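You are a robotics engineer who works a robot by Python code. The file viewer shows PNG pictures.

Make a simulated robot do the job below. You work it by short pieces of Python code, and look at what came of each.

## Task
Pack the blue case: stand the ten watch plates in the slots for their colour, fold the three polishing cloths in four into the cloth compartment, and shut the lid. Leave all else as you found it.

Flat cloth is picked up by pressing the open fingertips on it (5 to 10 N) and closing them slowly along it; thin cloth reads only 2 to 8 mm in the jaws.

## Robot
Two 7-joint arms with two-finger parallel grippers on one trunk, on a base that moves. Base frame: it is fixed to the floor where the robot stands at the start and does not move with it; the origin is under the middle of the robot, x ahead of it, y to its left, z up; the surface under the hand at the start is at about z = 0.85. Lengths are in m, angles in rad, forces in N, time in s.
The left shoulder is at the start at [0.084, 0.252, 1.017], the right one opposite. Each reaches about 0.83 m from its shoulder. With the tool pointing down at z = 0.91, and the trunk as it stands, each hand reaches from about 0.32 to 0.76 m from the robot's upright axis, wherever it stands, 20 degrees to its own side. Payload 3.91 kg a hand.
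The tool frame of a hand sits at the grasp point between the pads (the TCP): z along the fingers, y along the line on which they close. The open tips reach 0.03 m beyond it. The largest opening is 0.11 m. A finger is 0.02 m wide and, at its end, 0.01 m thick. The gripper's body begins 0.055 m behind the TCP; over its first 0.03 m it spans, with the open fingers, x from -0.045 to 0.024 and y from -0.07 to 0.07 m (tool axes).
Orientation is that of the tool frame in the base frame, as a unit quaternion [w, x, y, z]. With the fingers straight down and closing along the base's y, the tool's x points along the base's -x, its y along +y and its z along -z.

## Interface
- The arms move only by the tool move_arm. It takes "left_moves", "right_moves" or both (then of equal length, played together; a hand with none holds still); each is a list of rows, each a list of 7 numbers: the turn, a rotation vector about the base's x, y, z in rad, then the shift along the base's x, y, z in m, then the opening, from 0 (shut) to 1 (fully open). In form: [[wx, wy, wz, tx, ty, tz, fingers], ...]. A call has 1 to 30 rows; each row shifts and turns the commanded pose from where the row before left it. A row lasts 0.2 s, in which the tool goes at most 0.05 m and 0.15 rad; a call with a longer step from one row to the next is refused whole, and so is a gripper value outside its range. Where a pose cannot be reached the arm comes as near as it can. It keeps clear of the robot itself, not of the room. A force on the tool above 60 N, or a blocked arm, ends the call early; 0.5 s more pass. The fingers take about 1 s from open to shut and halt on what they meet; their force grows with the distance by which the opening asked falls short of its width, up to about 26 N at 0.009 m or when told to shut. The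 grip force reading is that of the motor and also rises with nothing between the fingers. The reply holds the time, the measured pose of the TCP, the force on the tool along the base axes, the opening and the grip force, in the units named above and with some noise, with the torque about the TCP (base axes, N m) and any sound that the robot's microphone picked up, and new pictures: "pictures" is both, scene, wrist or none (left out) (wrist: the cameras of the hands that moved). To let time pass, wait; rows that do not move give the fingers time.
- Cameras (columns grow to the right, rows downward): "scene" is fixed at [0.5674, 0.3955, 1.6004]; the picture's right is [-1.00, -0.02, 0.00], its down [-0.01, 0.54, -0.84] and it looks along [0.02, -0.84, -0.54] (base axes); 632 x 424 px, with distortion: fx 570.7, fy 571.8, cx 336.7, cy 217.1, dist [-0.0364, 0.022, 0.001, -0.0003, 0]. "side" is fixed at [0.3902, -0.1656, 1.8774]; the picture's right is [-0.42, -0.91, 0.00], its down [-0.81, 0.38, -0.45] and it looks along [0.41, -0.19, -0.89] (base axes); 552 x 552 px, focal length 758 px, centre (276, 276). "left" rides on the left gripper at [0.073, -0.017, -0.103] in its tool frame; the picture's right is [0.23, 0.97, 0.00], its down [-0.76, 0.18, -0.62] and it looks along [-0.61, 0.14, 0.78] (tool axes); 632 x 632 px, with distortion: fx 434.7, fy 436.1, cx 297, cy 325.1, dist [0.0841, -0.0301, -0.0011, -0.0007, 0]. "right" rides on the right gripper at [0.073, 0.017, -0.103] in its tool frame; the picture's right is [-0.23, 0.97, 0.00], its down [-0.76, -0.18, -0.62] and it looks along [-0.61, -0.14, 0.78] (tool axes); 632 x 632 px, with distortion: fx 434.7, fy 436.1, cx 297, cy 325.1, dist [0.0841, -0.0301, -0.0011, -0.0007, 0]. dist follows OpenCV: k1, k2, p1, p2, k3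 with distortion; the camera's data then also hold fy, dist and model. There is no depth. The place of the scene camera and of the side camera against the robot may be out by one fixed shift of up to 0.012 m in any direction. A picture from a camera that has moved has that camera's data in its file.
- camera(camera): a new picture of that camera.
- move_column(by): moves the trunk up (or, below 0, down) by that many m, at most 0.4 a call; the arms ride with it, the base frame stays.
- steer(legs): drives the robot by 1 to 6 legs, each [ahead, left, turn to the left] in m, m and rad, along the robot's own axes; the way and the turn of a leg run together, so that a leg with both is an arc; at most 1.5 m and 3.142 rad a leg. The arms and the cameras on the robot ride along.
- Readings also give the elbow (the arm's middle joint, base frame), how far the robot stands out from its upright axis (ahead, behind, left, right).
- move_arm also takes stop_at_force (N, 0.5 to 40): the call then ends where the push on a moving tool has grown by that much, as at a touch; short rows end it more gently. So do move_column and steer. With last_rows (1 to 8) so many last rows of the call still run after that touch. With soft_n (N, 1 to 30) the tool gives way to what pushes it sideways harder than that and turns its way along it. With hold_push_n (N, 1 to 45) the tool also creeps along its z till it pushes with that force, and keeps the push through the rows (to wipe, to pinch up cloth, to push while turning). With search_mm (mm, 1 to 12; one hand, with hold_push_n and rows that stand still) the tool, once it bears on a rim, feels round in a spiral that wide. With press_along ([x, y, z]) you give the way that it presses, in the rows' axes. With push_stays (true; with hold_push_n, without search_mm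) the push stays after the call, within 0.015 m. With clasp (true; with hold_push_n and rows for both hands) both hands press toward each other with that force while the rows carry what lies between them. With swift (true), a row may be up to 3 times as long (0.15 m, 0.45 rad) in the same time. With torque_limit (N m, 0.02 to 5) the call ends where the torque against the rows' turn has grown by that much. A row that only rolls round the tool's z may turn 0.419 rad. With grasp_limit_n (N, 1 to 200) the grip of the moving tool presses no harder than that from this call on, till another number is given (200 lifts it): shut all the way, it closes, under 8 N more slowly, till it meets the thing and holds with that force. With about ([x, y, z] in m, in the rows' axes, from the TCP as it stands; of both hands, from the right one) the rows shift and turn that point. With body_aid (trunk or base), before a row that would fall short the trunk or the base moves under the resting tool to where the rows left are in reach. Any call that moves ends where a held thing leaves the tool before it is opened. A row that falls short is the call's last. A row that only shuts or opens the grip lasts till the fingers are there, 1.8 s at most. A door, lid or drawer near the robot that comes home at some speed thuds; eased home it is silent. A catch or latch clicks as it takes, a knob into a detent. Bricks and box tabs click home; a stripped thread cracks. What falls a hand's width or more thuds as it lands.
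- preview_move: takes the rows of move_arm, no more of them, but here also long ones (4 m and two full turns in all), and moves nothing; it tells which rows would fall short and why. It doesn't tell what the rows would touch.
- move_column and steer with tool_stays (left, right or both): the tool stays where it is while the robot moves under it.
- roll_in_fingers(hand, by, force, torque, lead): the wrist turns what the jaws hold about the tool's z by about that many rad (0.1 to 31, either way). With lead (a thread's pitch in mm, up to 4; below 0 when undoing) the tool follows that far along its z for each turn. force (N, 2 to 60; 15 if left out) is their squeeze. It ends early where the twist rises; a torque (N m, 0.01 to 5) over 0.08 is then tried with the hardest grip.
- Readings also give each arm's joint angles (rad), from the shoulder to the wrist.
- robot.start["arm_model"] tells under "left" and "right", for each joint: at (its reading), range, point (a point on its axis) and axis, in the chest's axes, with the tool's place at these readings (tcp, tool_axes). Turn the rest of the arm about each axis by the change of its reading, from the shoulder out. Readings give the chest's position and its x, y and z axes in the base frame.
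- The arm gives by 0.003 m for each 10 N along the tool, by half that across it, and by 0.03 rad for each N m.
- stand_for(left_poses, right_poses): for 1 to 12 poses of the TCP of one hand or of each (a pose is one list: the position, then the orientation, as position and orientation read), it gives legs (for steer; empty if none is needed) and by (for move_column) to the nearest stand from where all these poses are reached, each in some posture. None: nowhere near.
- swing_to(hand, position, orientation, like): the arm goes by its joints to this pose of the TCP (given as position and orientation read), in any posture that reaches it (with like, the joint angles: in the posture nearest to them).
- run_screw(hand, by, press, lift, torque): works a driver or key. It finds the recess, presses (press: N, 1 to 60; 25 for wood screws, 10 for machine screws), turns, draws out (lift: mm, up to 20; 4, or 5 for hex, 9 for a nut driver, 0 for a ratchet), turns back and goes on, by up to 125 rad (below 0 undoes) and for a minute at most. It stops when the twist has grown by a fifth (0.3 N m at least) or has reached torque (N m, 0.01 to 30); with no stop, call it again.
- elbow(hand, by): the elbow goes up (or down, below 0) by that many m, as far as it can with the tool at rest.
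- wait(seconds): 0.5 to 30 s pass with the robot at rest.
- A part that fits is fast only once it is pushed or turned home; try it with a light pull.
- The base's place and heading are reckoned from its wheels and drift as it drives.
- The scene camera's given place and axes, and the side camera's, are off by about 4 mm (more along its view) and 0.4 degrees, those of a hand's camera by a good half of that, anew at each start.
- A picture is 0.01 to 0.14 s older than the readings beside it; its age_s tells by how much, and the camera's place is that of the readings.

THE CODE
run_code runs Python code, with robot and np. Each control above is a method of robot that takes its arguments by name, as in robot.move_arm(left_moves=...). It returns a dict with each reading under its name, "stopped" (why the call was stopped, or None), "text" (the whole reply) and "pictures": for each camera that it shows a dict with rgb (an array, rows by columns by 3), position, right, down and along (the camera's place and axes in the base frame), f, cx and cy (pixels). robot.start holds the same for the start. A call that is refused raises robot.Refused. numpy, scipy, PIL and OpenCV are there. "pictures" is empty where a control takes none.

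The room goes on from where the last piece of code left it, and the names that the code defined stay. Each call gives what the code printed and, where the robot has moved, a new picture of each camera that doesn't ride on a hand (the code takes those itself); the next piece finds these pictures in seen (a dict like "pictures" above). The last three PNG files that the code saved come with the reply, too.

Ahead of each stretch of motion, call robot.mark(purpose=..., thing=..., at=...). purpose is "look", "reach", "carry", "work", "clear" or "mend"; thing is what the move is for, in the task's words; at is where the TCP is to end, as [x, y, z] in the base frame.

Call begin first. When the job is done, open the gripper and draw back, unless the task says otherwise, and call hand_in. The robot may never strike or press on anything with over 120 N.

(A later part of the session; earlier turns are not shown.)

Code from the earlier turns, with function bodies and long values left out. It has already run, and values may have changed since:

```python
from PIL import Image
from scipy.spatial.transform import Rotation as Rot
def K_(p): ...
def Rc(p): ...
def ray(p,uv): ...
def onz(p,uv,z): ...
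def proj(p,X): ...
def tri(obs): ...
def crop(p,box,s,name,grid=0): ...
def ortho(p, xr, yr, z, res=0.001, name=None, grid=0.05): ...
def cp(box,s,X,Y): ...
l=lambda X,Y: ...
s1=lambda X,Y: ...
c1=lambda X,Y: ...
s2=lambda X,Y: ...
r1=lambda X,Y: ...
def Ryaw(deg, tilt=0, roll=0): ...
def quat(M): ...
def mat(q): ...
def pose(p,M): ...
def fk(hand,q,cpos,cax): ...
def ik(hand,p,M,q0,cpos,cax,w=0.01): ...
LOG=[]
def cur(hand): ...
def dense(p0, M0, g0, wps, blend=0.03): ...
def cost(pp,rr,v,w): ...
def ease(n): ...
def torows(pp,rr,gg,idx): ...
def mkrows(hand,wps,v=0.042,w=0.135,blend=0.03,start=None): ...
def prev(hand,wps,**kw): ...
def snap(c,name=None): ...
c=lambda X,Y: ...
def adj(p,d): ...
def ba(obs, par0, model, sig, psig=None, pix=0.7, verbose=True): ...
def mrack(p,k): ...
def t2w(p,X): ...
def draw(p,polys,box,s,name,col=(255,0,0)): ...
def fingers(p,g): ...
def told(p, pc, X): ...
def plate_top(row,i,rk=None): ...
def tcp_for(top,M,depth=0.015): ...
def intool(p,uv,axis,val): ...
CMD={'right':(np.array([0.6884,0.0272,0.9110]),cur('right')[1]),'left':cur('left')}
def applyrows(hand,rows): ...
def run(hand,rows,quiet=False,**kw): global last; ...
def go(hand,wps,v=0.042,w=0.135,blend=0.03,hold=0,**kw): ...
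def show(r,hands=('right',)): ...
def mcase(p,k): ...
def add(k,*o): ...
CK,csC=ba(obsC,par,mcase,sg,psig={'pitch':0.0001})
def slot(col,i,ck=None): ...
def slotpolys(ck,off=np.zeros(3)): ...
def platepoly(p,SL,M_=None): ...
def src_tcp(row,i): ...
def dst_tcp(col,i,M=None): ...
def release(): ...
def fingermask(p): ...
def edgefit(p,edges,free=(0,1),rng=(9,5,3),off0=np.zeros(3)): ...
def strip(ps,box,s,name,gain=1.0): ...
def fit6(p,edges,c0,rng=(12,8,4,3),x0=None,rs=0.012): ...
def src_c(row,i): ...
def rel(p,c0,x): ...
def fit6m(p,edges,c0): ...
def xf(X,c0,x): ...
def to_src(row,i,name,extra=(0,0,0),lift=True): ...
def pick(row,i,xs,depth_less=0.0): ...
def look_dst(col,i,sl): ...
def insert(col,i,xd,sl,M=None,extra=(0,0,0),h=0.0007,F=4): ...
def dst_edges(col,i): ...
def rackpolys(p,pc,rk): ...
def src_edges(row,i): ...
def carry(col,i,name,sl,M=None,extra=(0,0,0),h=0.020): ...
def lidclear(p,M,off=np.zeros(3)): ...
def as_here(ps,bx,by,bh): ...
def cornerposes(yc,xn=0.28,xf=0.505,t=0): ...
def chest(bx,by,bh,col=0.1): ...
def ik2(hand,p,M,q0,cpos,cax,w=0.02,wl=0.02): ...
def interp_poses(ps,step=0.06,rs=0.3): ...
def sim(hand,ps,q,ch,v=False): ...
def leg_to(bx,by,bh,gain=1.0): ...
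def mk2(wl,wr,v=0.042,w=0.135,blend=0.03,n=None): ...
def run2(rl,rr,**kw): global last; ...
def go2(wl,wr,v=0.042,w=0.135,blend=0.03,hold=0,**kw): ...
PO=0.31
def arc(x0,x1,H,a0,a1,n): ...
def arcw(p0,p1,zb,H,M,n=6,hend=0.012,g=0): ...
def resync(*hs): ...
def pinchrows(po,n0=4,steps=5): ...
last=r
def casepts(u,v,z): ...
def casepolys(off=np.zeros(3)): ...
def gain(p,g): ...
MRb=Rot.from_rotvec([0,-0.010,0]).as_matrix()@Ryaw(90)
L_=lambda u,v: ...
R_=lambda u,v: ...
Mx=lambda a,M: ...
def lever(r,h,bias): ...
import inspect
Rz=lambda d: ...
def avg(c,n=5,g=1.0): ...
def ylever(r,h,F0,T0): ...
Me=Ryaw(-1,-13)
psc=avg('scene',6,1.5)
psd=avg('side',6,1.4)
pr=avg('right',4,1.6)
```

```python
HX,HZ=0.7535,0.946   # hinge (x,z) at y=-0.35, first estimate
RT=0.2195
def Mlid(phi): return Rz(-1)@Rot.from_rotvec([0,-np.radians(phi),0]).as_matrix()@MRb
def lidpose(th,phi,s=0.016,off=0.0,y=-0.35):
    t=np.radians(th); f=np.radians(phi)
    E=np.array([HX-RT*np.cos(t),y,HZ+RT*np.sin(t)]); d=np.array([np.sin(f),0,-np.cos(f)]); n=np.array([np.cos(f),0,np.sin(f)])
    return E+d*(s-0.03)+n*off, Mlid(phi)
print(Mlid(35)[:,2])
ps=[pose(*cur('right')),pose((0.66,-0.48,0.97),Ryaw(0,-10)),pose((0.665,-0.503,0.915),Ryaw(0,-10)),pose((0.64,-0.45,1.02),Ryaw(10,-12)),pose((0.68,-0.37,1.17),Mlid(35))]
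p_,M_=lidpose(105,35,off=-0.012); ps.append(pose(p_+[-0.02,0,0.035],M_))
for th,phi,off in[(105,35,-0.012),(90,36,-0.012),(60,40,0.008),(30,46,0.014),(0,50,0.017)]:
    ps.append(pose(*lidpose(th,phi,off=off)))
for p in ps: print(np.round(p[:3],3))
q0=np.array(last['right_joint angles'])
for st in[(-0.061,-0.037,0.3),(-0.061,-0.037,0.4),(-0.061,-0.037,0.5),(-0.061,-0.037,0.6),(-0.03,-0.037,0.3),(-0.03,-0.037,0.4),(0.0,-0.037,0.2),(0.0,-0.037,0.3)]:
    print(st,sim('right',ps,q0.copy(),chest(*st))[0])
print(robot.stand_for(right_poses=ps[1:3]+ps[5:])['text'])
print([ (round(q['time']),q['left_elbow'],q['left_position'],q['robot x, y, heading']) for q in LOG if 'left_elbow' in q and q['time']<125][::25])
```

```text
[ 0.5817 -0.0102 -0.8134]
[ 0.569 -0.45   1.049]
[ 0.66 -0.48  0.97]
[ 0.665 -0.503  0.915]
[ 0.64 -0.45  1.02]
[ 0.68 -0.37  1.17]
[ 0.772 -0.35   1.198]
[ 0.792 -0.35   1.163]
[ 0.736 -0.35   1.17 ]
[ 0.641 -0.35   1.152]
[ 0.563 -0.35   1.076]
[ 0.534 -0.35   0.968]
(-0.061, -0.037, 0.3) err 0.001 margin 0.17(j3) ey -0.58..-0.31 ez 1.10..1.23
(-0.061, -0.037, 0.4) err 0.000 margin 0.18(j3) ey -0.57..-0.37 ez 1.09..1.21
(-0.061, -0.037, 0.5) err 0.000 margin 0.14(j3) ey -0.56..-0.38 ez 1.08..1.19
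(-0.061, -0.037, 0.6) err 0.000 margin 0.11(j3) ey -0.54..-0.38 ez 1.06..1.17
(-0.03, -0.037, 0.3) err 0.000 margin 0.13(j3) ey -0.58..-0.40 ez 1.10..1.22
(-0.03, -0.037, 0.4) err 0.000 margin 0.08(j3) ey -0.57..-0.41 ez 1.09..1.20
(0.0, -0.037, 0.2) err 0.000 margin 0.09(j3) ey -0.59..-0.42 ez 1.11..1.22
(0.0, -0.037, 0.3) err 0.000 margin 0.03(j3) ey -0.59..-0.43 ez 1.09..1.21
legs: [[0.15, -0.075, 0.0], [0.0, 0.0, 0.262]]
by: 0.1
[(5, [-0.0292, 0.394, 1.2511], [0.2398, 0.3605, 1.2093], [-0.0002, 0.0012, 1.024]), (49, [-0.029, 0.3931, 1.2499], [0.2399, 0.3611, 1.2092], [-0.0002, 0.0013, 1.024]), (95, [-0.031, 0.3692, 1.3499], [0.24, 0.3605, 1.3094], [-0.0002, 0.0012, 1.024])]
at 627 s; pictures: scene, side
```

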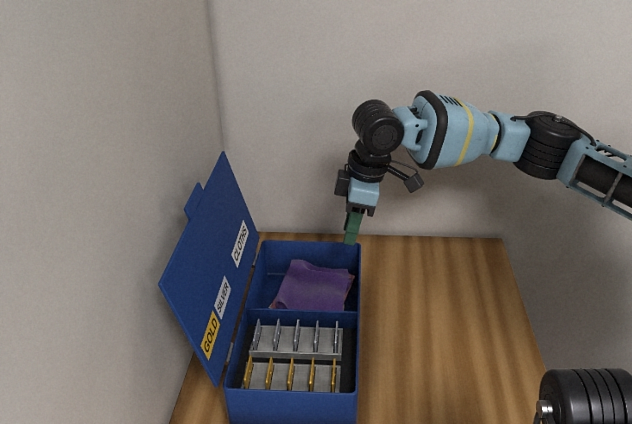

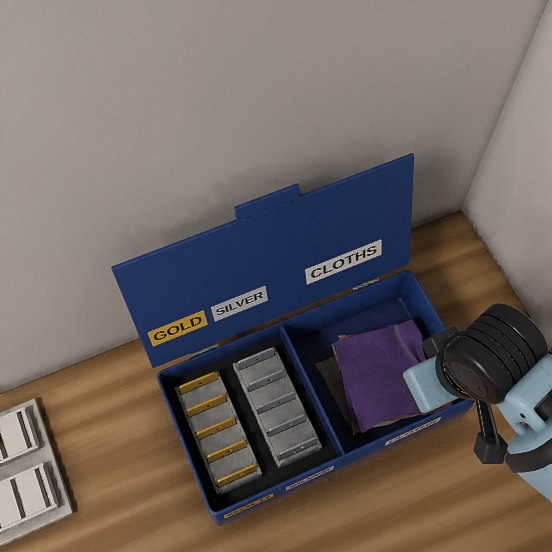

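```python
robot.mark(purpose='reach',thing='polishing cloths in the compartment',at=[0.665,-0.50,0.915])
r=robot.steer(legs=[[0,0,0.46]],tool_stays='right'); last=r; LOG.append(r)
for h in('left','right'): CMD[h]=cur(h)
print(r['text'])
pr=avg('right',3,1.6); Image.fromarray(pr['rgb']).save('right.png')
```

```text
time: 631.3
left_position: [0.2746, 0.2363, 0.9984]
left_orientation: [-0.003, 0.528, 0.849, 0.001]
left_contact_force: [-0.4, 0.9, 0.0]
left_wrist_torque: [-0.12, -0.05, 0.02]
left_finger_gap: 0.0346
left_grip_force: 0.1
left_joint angles: [2.215, 0.62, -1.487, 2.072, 1.754, -1.665, -0.045]
left_elbow: [0.1019, 0.4891, 1.1559]
right_position: [0.5682, -0.4524, 1.0487]
right_orientation: [0.104, -0.002, 0.995, -0.002]
right_contact_force: [0.2, 0.7, -0.2]
right_wrist_torque: [-0.08, 0.03, -0.01]
right_finger_gap: 0.0314
right_grip_force: 0.1
right_joint angles: [2.389, 1.573, -1.515, 1.583, 1.489, -1.752, 0.38]
right_elbow: [0.2551, -0.5379, 1.123]
trunk travel left (down, up): [-0.377, 0.137]
robot x, y, heading: [-0.0617, -0.0368, 0.399]
stands out: [0.47, 0.3, 0.48, 0.69]
chest position: [-0.0135, -0.0164, 1.1221]
chest axes: [[0.8074, 0.34, -0.4822], [-0.3881, 0.9216, 0.0], [0.4444, 0.1871, 0.8761]]
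at 631 s; pictures: scene, side, right.png
```

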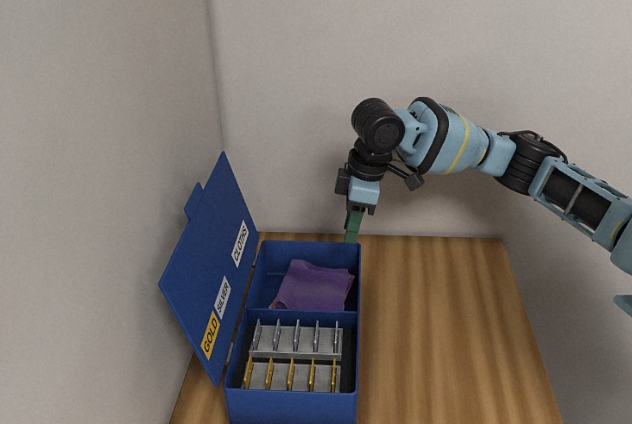

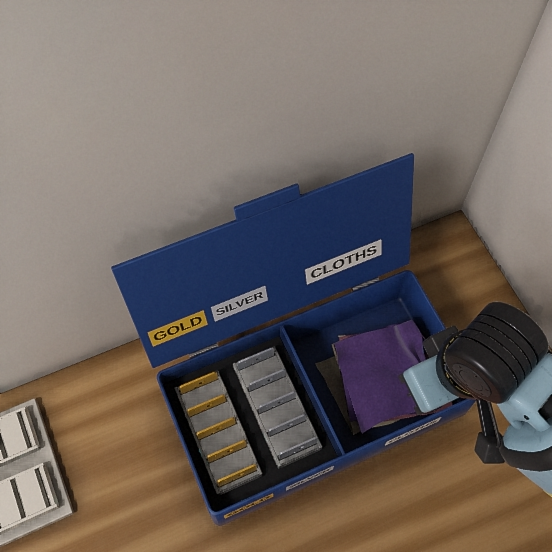

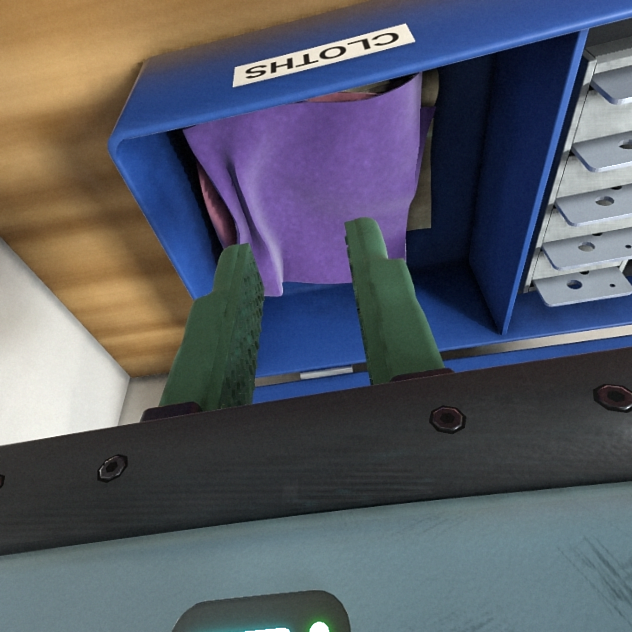

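```python
print(onz(pr,[(283,295),(266,296),(235,215),(185,130)],0.912).round(3), onz(pr,[(110,148)],0.944).round(3))
Mf=Ryaw(0,-10)
robot.mark(purpose='work',thing='polishing cloths in the compartment',at=[0.664,-0.502,0.915])
wp=[((0.63,-0.468,1.015),Mf,0.05),((0.664,-0.477,0.975),Mf,0.03),((0.664,-0.480,0.952),Mf,0.03)]
prev('right',wp+[((0.664,-0.502,0.912),Mf,0.03)])
r=go('right',wp,v=0.035,blend=0.015)
r=go('right',[((0.664,-0.498,0.932),Mf,0.03),((0.664,-0.502,0.910),Mf,0.03)],v=0.008,blend=0.008,stop_at_force=3)
pr=avg('right',2,1.6); Image.fromarray(pr['rgb']).save('right.png')
psc=avg('scene',4,1.6); crop(psc,(255,235,365,320),8,'sc.png',grid=10)
```

```text
[[ 0.702 -0.487  0.912]
 [ 0.7   -0.499  0.912]
 [ 0.627 -0.498  0.912]
 [ 0.573 -0.506  0.912]] [[ 0.559 -0.531  0.944]]
6 every row is in reach
t=633.5 stop=None | r p=[0.664, -0.4793, 0.9525] F=[0.2, 0.6, -0.4] T=[-0.08, 0.01, 0.0] gap=0.0048 gf=0.0
t=636.2 stop=None | r p=[0.6641, -0.5017, 0.9106] F=[0.4, 0.4, 1.0] T=[-0.11, 0.02, -0.01] gap=0.0035 gf=0.1
at 636 s; pictures: scene, side, right.png, sc.png
```

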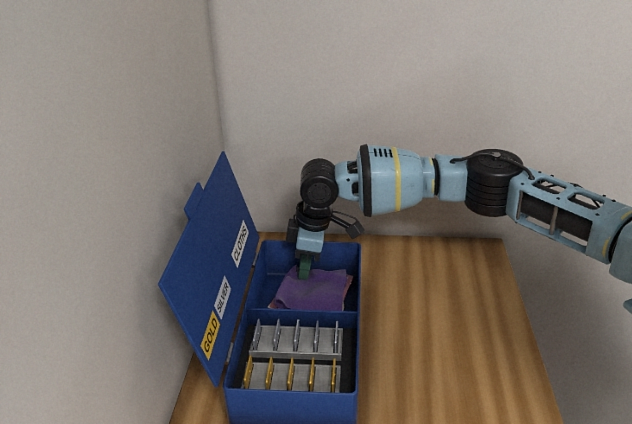

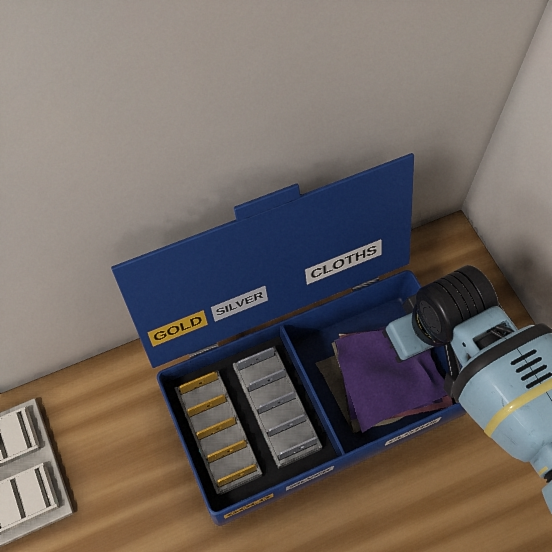

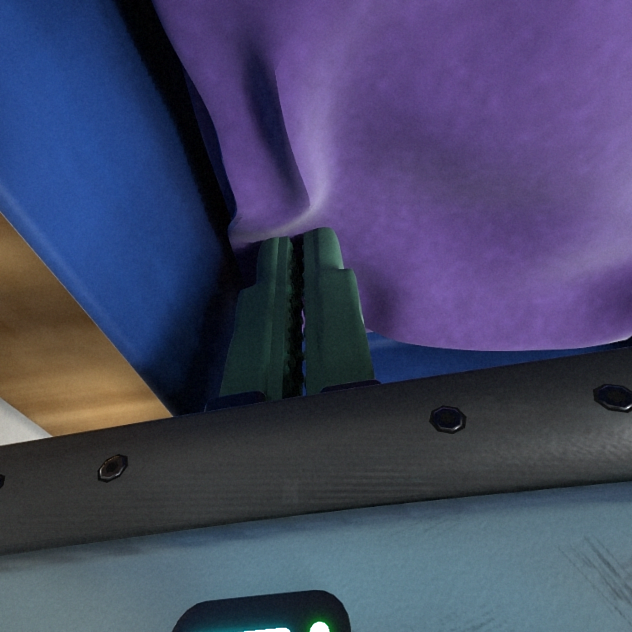

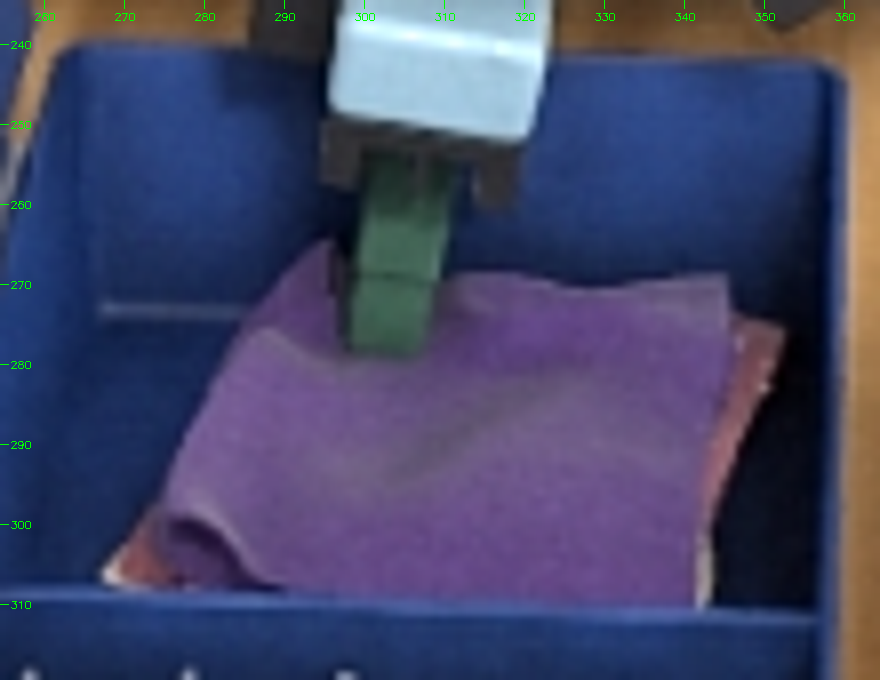

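```python
robot.mark(purpose='reach',thing='lid of the blue case',at=[0.792,-0.35,1.163])
wp=[((0.663,-0.498,0.965),Mf,0.03),((0.655,-0.46,1.05),Ryaw(20,-14),0.2),((0.69,-0.38,1.165),Rz(-22)@Mlid(33),PO),((0.750,-0.35,1.195),Mlid(35),PO)]
rows=mkrows('right',wp,v=0.04,w=0.14,start=CMD['right']); print(len(rows),robot.preview_move(right_moves=rows)['text'])
arc=[[0,0,0,0.022,0,0.003,PO],[0,0,0,0.02,0,-0.035,PO]]
pp,MM=lidpose(105,35,off=-0.012)
for th,phi,off in[(90,36,-0.012),(60,40,0.008),(30,46,0.014),(0,50,0.017)]:
    p2,M2_=lidpose(th,phi,off=off); arc.append([*Rot.from_matrix(M2_@MM.T).as_rotvec(),*(p2-pp),PO]); pp,MM=p2,M2_
print(robot.preview_move(right_moves=rows+arc)['text'])
```

```text
15 every row is in reach
every row is in reach
at 636 s; pictures: scene, side
```

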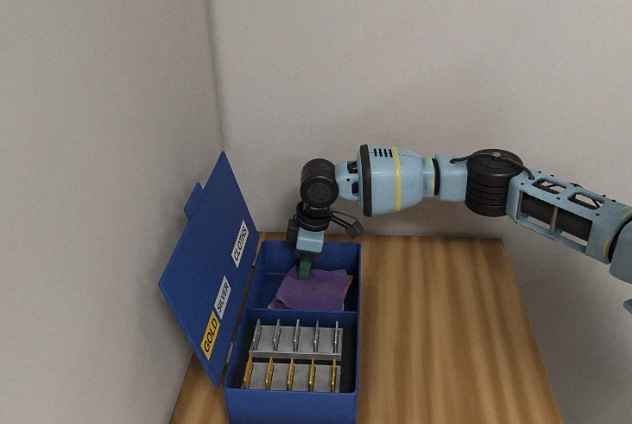

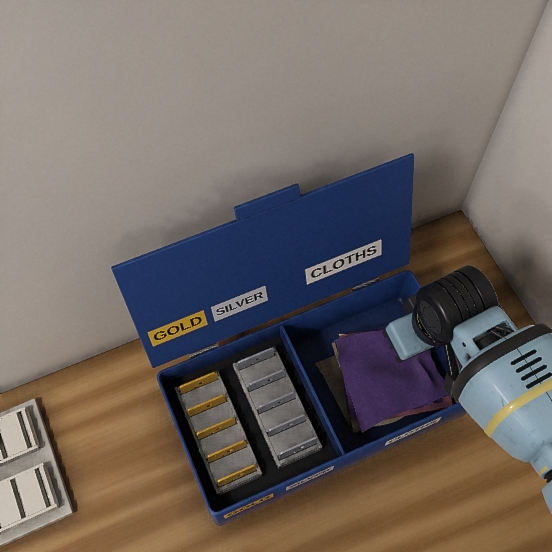

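```python
r=go('right',wp,v=0.04,w=0.14,hold=1)
print(r['right_elbow'])
pr1=avg('right',3,1.3); Image.fromarray(pr1['rgb']).save('right.png')
psc=avg('scene',5,1.5); crop(psc,(215,230,375,410),5,'sc.png',grid=10)
psd=avg('side',5,1.4); crop(psd,(140,240,500,540),3,'sd.png')
```

```text
t=639.8 stop=None | r p=[0.7502, -0.35, 1.1957] F=[0.1, 0.6, -0.6] T=[-0.06, -0.04, -0.03] gap=0.0333 gf=0.1
[0.376, -0.4082, 1.2028]
at 640 s; pictures: scene, side, right.png, sc.png, sd.png
```

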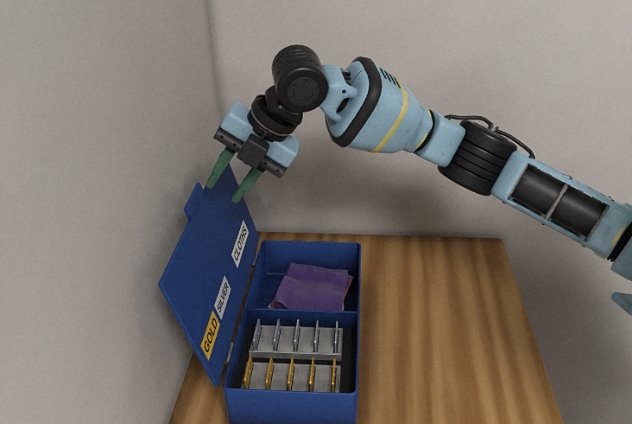

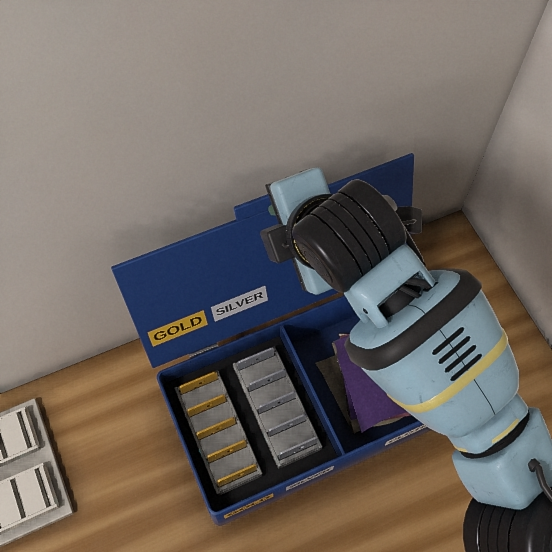

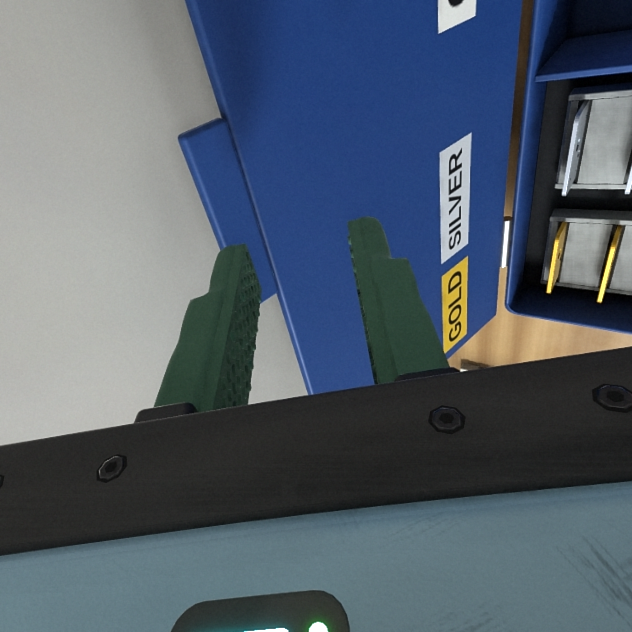

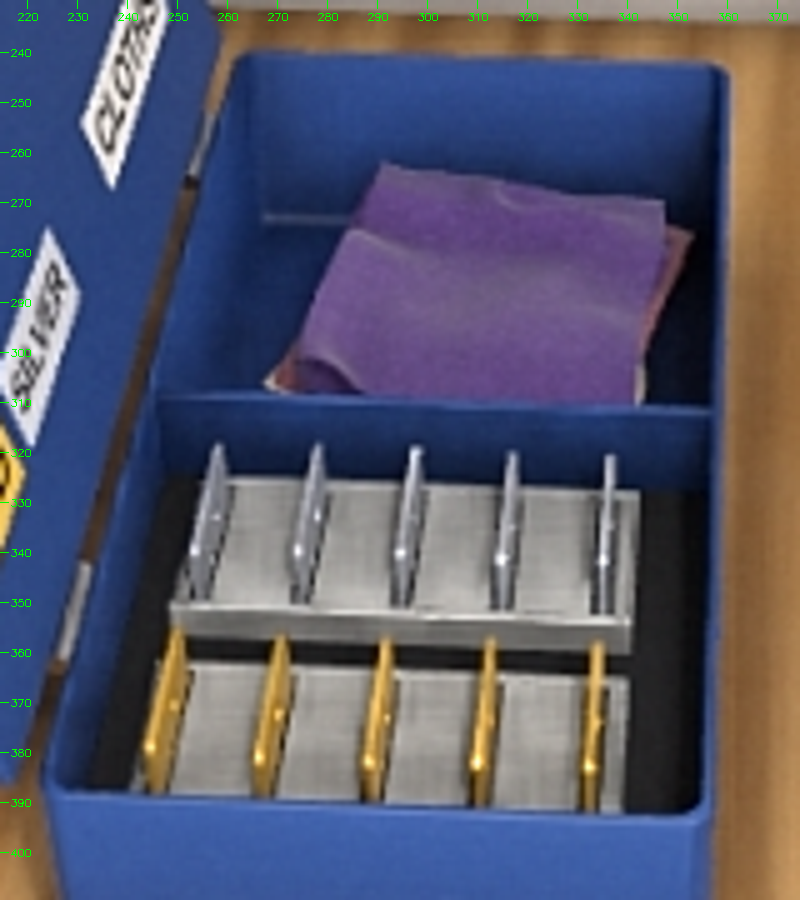

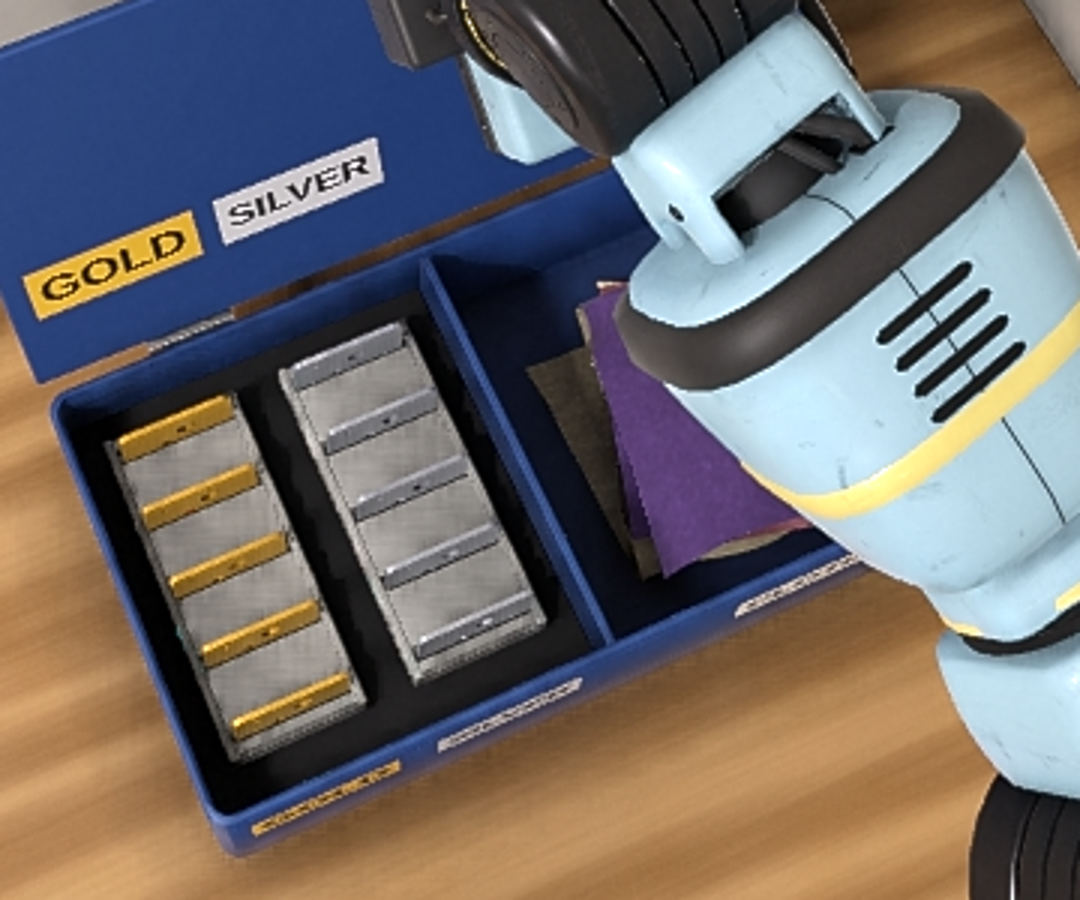

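```python
pg=avg('right',5,1.8); crop(pg,(160,90,310,320),4,'r_c.png',grid=10)
crop(pg,(470,0,632,350),3,'r_c2.png',grid=10)
```

```text
at 640 s; pictures: r_c.png, r_c2.png
```

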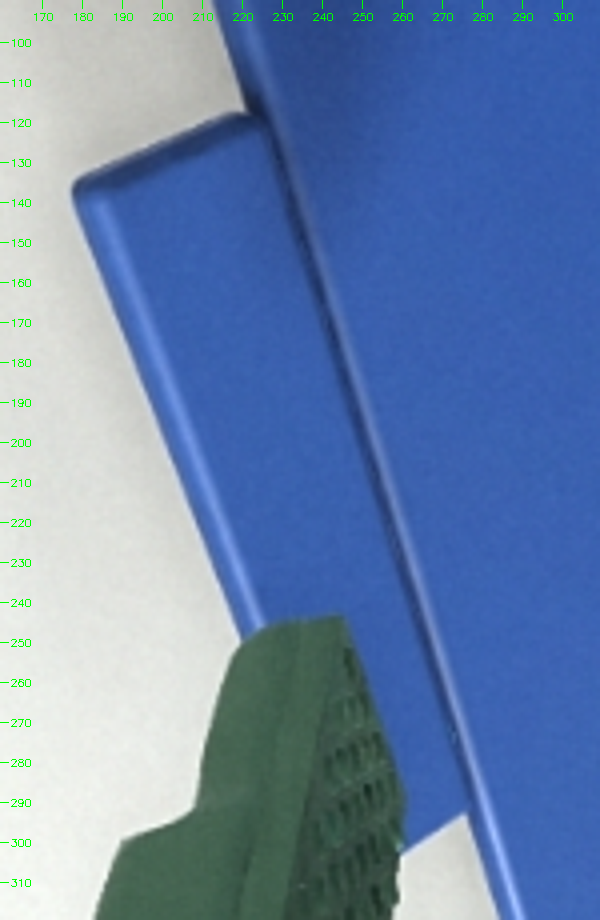

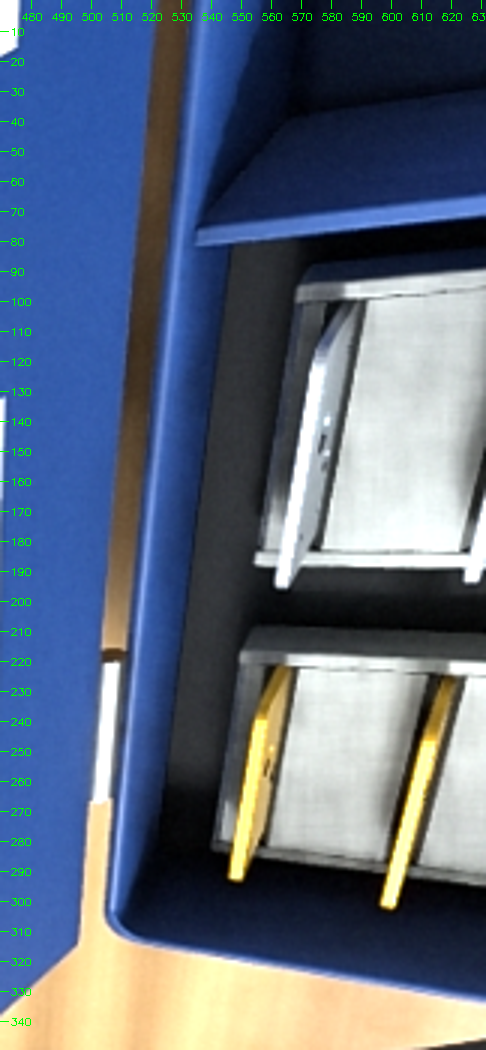

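```python
def ony(p,uv,y):
    v=ray(p,[uv])[0]; return p['position']+v*(y-p['position'][1])/v[1]
for y in(-0.381,-0.385,-0.389):
    print(y,'top',ony(pg,(181,137),y).round(4),'rootR',ony(pg,(226,121),y).round(4),'rootL',ony(pg,(276,292.5),y+0.078).round(4))
print('pin',onz(pg,[(506.5,219),(502.5,266)],0.944).round(4),onz(pg,[(496,315)],0.948).round(4))
pg1=pg
r=go('right',[((0.772,-0.347,1.197),Mlid(35),0.36)],v=0.02,hold=1)
pg=avg('right',5,1.8); crop(pg,(200,90,400,340),4,'r_c.png',grid=10)
```

```text
-0.381 top [ 0.8436 -0.381   1.1413] rootR [ 0.8322 -0.381   1.1236] rootL [ 0.8176 -0.303   1.1408]
-0.385 top [ 0.8271 -0.385   1.154 ] rootR [ 0.8168 -0.385   1.138 ] rootL [ 0.8129 -0.307   1.1452]
-0.389 top [ 0.8106 -0.389   1.1667] rootR [ 0.8014 -0.389   1.1524] rootL [ 0.8081 -0.311   1.1496]
pin [[ 0.7611 -0.2438  0.944 ]
 [ 0.762  -0.2018  0.944 ]] [[ 0.7642 -0.153   0.948 ]]
t=640.6 stop=None | r p=[0.7722, -0.3467, 1.1972] F=[0.3, 0.8, -0.3] T=[-0.1, -0.01, -0.06] gap=0.0384 gf=0.1
at 641 s; pictures: scene, side, r_c.png
```

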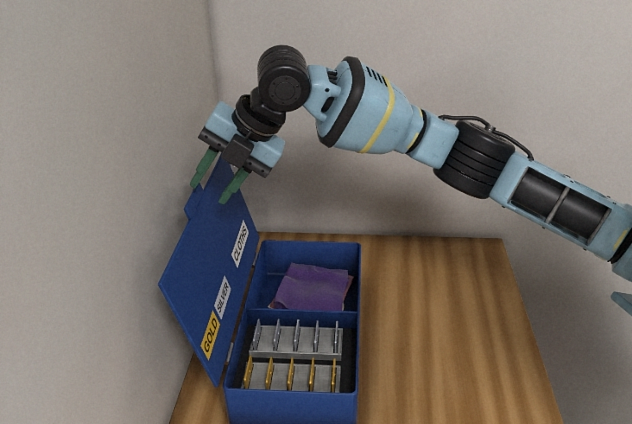

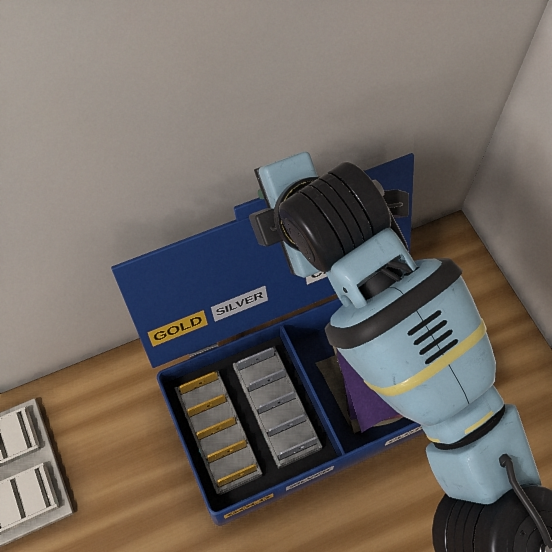

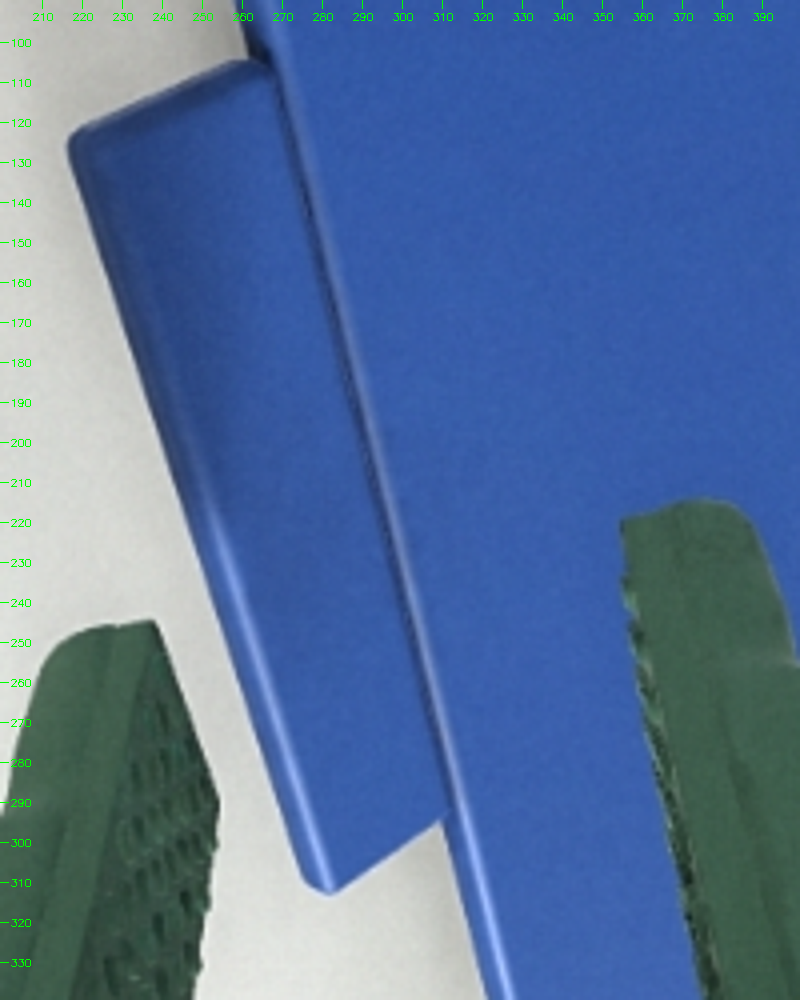

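```python
for nm,a_,b_ in[('topR back',(177.3,137),(216.3,125)),('rootR',(221.5,117.5),(262,104)),('rootL',(276,292.5),(310,294))]:
    P,e=tri([(pg1,a_),(pg,b_)]); print(nm,P.round(4),np.round(e,1).tolist())
# width constraint: same x,z at both ends
from scipy.optimize import least_squares
def res(x):
    P=np.array([x[0],x[1],x[2]]); Q=P+[0.0012,x[3],0]
    return np.r_[(proj(pg,P[None])[0]-[216.3,125]),(proj(pg,Q[None])[0]-[275.5,309]),(proj(pg1,P[None])[0]-[177.3,137])]
s_=least_squares(res,[0.815,-0.387,1.16,0.078]); print(s_.x.round(4),s_.fun.round(1))
# finger tips seen by the fixed cameras -> offset between frames
pt,Mt=cur('right'); tipF=pt+0.03*Mt[:,2]-0.0192*Mt[:,1]; tipN=pt+0.03*Mt[:,2]+0.0192*Mt[:,1]; print(tipF.round(4),tipN.round(4))
psc=avg('scene',5,1.5); q=dict(psc); print(proj(psc,np.array([tipF+[0,0.01,0],tipN+[0,0.01,0],tipF-[0,0.01,0],s_.x[:3],s_.x[:3]+[0,s_.x[3],0]])).round(1))
crop(psc,(170,160,250,230),10,'sc.png',grid=10)
```

```text
topR back [ 0.8268 -0.3856  1.156 ] [[0.0, 0.1], [-0.0, -0.1]]
rootR [ 0.8217 -0.3856  1.1353] [[0.0, -0.0], [0.0, -0.1]]
rootL [ 0.8208 -0.3002  1.138 ] [[-0.0, 0.3], [0.0, -0.4]]
[ 0.8283 -0.3853  1.1548  0.084 ] [-0.5  0.1  0.7 -0.2  0.   0.1]
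[ 0.8052 -0.3472  1.1839] [ 0.7739 -0.3467  1.1616]
[[188.2 183.4]
 [210.8 196.7]
 [191.4 176.9]
 [183.7 184.3]
 [169.4 212.7]]
at 641 s; pictures: sc.png
```

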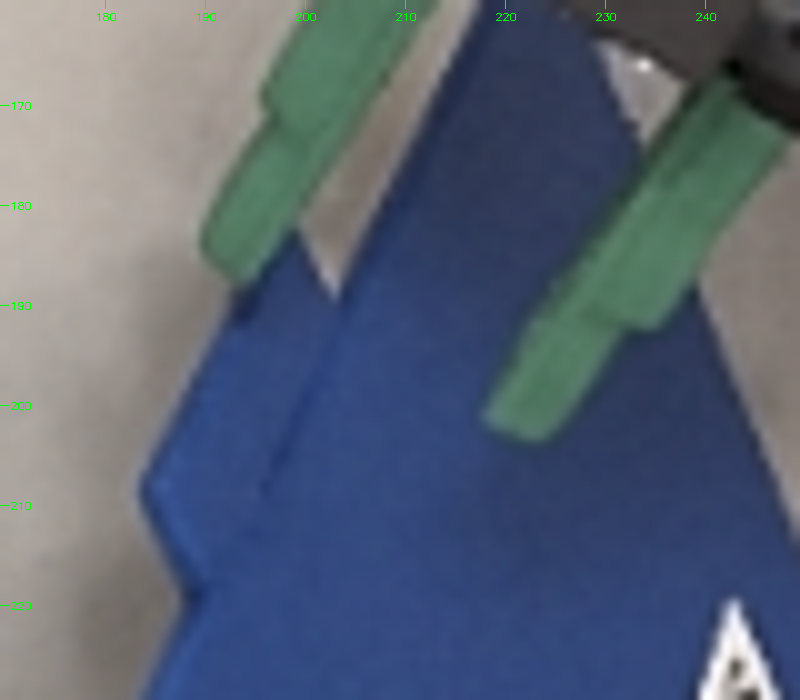

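```python
HX,HZ,RT=0.759,0.9455,0.224
pI,MI=lidpose(104.9,35,s=0.016,off=-0.012,y=-0.345); print(pI)
dI=MI[:,2]
r=go('right',[(pI-0.025*dI,MI,0.36),(pI,MI,0.36)],v=0.01,blend=0.008,stop_at_force=3)
pg=avg('right',4,1.8); crop(pg,(180,90,420,400),3,'r_c.png',grid=20)
psc=avg('scene',5,1.5); crop(psc,(150,150,250,240),8,'sc.png',grid=10)
```

```text
[ 0.7987 -0.345   1.1666]
t=642.7 stop=None | r p=[0.7993, -0.3441, 1.1681] F=[0.3, 0.7, -0.3] T=[-0.08, 0.01, -0.05] gap=0.0384 gf=0.0
at 643 s; pictures: scene, side, r_c.png, sc.png
```

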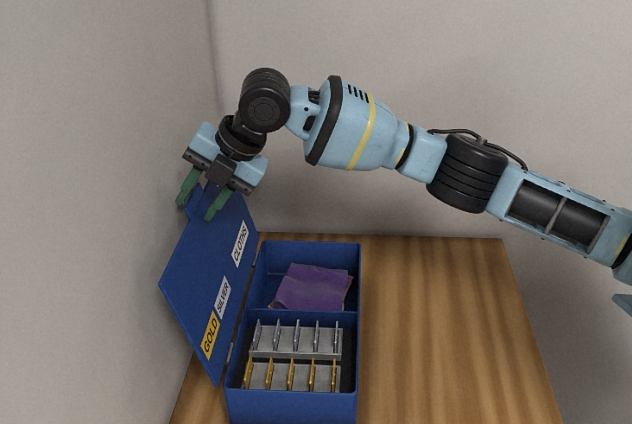

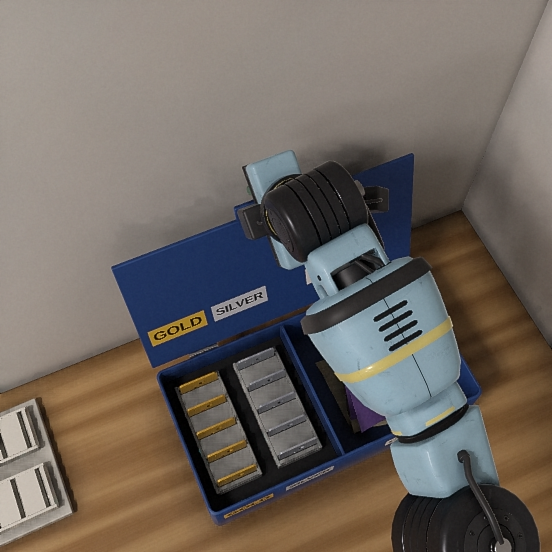

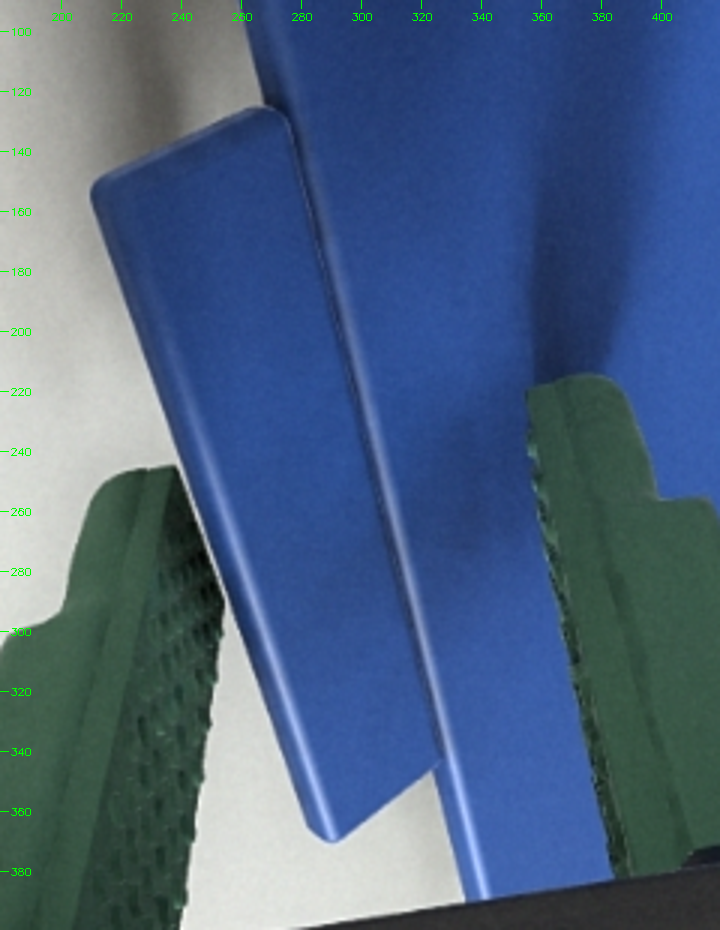

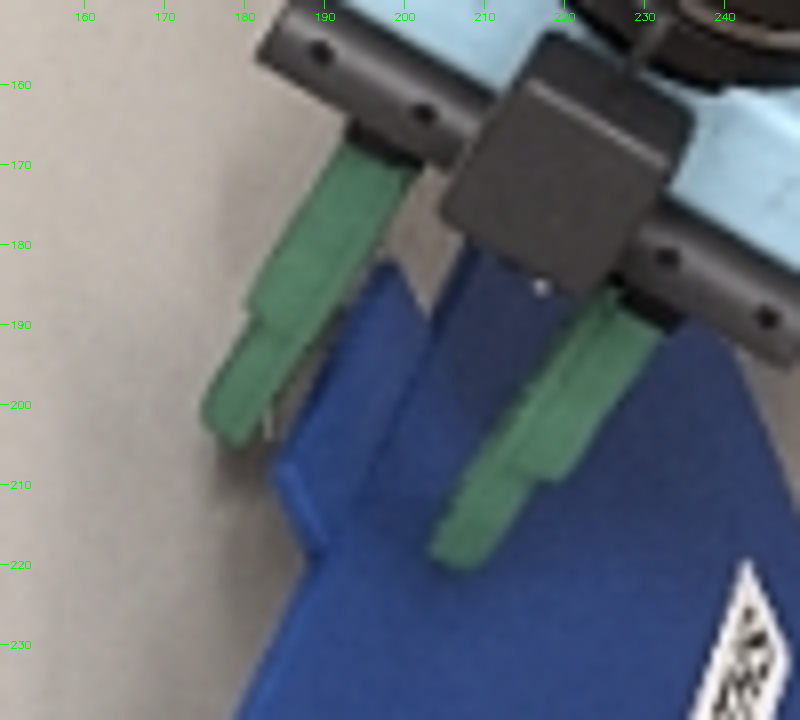

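```python
pg3=pg
pg2=dict(pg1)
for nm,a_,b_ in[('topR back',(177.3,137),(209.5,153)),('rootR',(221.5,117.5),(268,125)),('rootL',(276,292.5),(324.5,345.5))]:
    P,e=tri([(pg1,a_),(pg3,b_)]); print(nm,P.round(4),np.round(e,1).tolist())
pt,Mt=cur('right')
for w in(0.076,0.078,0.080,0.084):
    def res(x):
        P=np.array(x); Q=P+[0.0012,w,0]
        return np.r_[(proj(pg3,P[None])[0]-[209.5,153]),(proj(pg3,Q[None])[0]-[282.5,365])]
    s_=least_squares(res,[0.815,-0.387,1.16]); E=s_.x+[0.0006,w/2,0]; l=Mt.T@(E-pt)
    print(w,s_.x.round(4),'tool y',round(l[1],4),'s',round(0.03-l[2],4),s_.fun.round(1))
print(proj(pg3,np.array([pt+0.03*Mt[:,2]+sy*0.0192*Mt[:,1]+sx*0.01*Mt[:,0] for sy in(-1,1) for sx in(1,-1)])).round(1))
```

```text
topR back [ 0.8193 -0.3871  1.1622] [[-0.6, 1.6], [0.9, -2.4]]
rootR [ 0.8174 -0.3862  1.1395] [[-0.1, 1.7], [0.3, -2.4]]
rootL [ 0.8102 -0.3092  1.1484] [[-1.0, 0.9], [1.2, -1.1]]
0.076 [ 0.8163 -0.3876  1.1654] tool y -0.0128 s 0.0176 [-0.5  0.2  0.7 -0.3]
0.078 [ 0.8187 -0.3869  1.1634] tool y -0.0136 s 0.0146 [-0.5  0.2  0.8 -0.3]
0.08 [ 0.8211 -0.3861  1.1614] tool y -0.0144 s 0.0115 [-0.6  0.2  0.8 -0.3]
0.084 [ 0.826  -0.3846  1.1573] tool y -0.016 s 0.0054 [-0.6  0.2  0.9 -0.3]
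[[234.8 241.6]
 [252.1 290.1]
 [347.9 217.2]
 [356.6 269.5]]
at 643 s; pictures: none, as the robot has not moved
```

```python
robot.mark(purpose='work',thing='lid of the blue case',at=[0.53,-0.345,0.965])
def arcw(L): return [(*lidpose(th,phi,s=s,off=off,y=-0.345),g) for th,phi,s,off,g in L]
w1=arcw([(101,35,0.018,-0.016,0.34),(95,35,0.018,-0.013,0.29),(88,35.5,0.018,-0.009,0.25),(80,36.5,0.018,0.0,0.25),(72,37.5,0.018,0.004,0.25)])
r=go('right',w1,v=0.014,blend=0.006)
pg=avg('right',2,1.6); Image.fromarray(pg['rgb']).save('right.png')
psc=avg('scene',3,1.5); crop(psc,(170,110,390,424),3,'sc.png',grid=20)
```

```text
t=645.2 stop=None | r p=[0.6856, -0.3446, 1.1714] F=[0.3, 1.0, -0.9] T=[-0.08, 0.01, -0.05] gap=0.0288 gf=0.4
at 645 s; pictures: scene, side, right.png, sc.png
```

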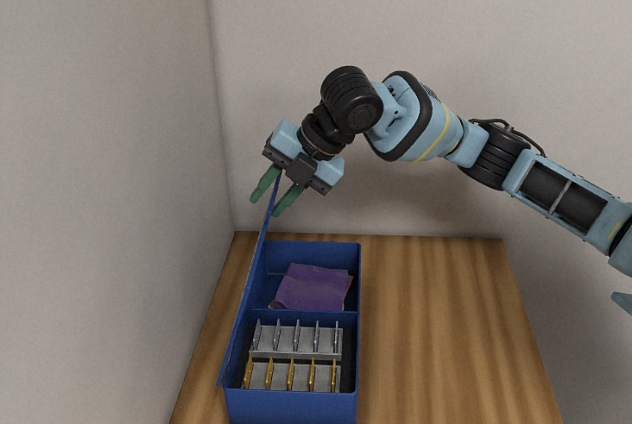

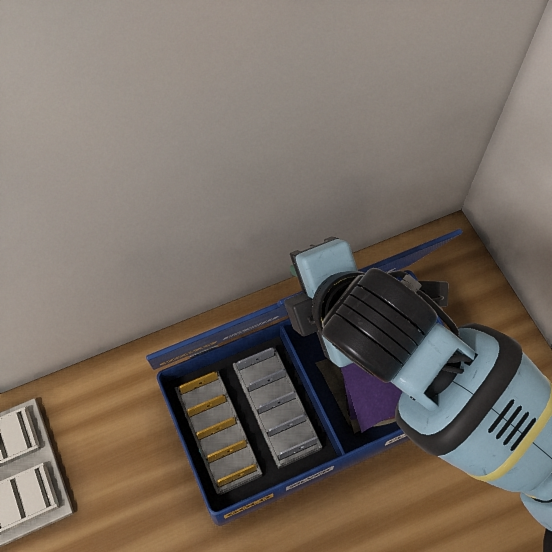

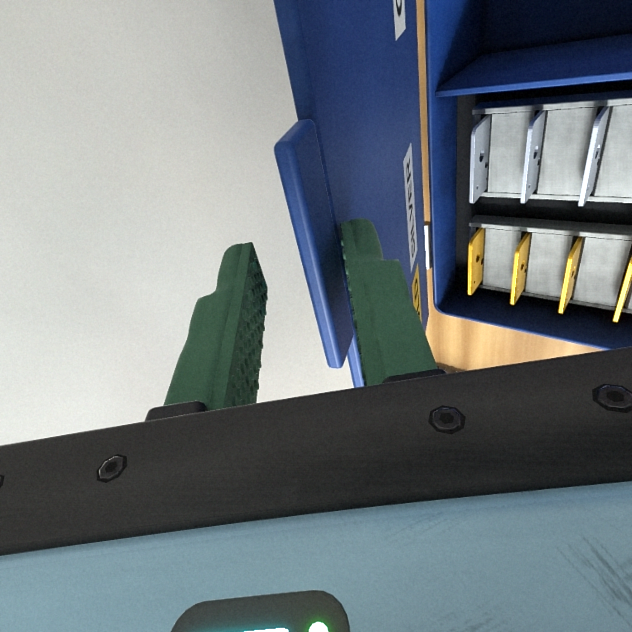

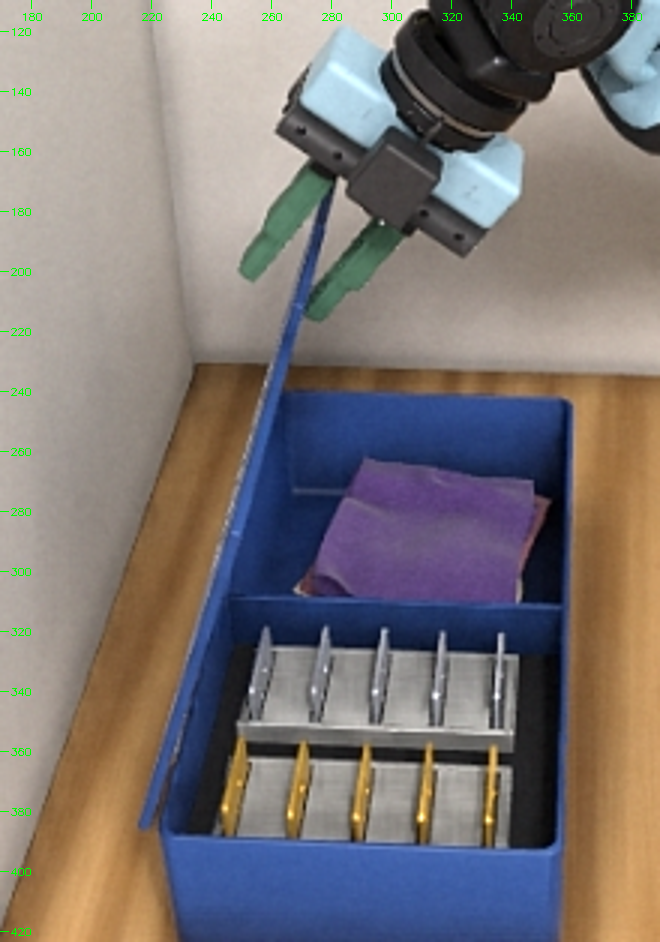

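```python
def tabfit(p,a,b,w=0.079):
    pt,Mt=cur('right')
    def res(x):
        P=np.array(x); return np.r_[(proj(p,P[None])[0]-a),(proj(p,(P+[0.0012,w,0])[None])[0]-b)]
    s_=least_squares(res,pt+0.015*Mt[:,2]-[0,0.04,0]); E=s_.x+[0.0006,w/2,0]; l=Mt.T@(E-pt)
    print('E',E.round(4),'tool y',round(l[1],4),'s',round(0.03-l[2],4),'r',round(np.hypot(E[0]-HX,E[2]-HZ),4),'th',round(np.degrees(np.arctan2(E[2]-HZ,HX-E[0])),1),s_.fun.round(1))
    return 0.03-l[2]
s=tabfit(pg,(275.5,148),(330,363))
if s>0.010:
    w2=arcw([(62,39,0.018,0.008,0.25),(52,41,0.018,0.011,0.25),(42,43,0.018,0.012,0.25),(32,45,0.018,0.012,0.25),(23,47,0.017,0.012,0.25),(15,48.5,0.017,0.012,0.25)])
    r=go('right',w2,v=0.018,blend=0.006)
    print(r['right_elbow'])
    pg=avg('right',3,1.6); Image.fromarray(pg['rgb']).save('right.png')
    psc=avg('scene',3,1.5); crop(psc,(210,190,470,424),4,'sc.png',grid=20)
```

```text
E [ 0.6931 -0.3448  1.1564] tool y 0.0034 s 0.0135 r 0.2209 th 72.7 [ 0.1 -0.  -0.2  0. ]
t=648.2 stop=None | r p=[0.541, -0.3444, 1.0214] F=[0.0, 0.7, -1.8] T=[-0.08, -0.02, -0.08] gap=0.0288 gf=0.2
[0.1901, -0.5639, 1.0979]
at 648 s; pictures: scene, side, right.png, sc.png
```

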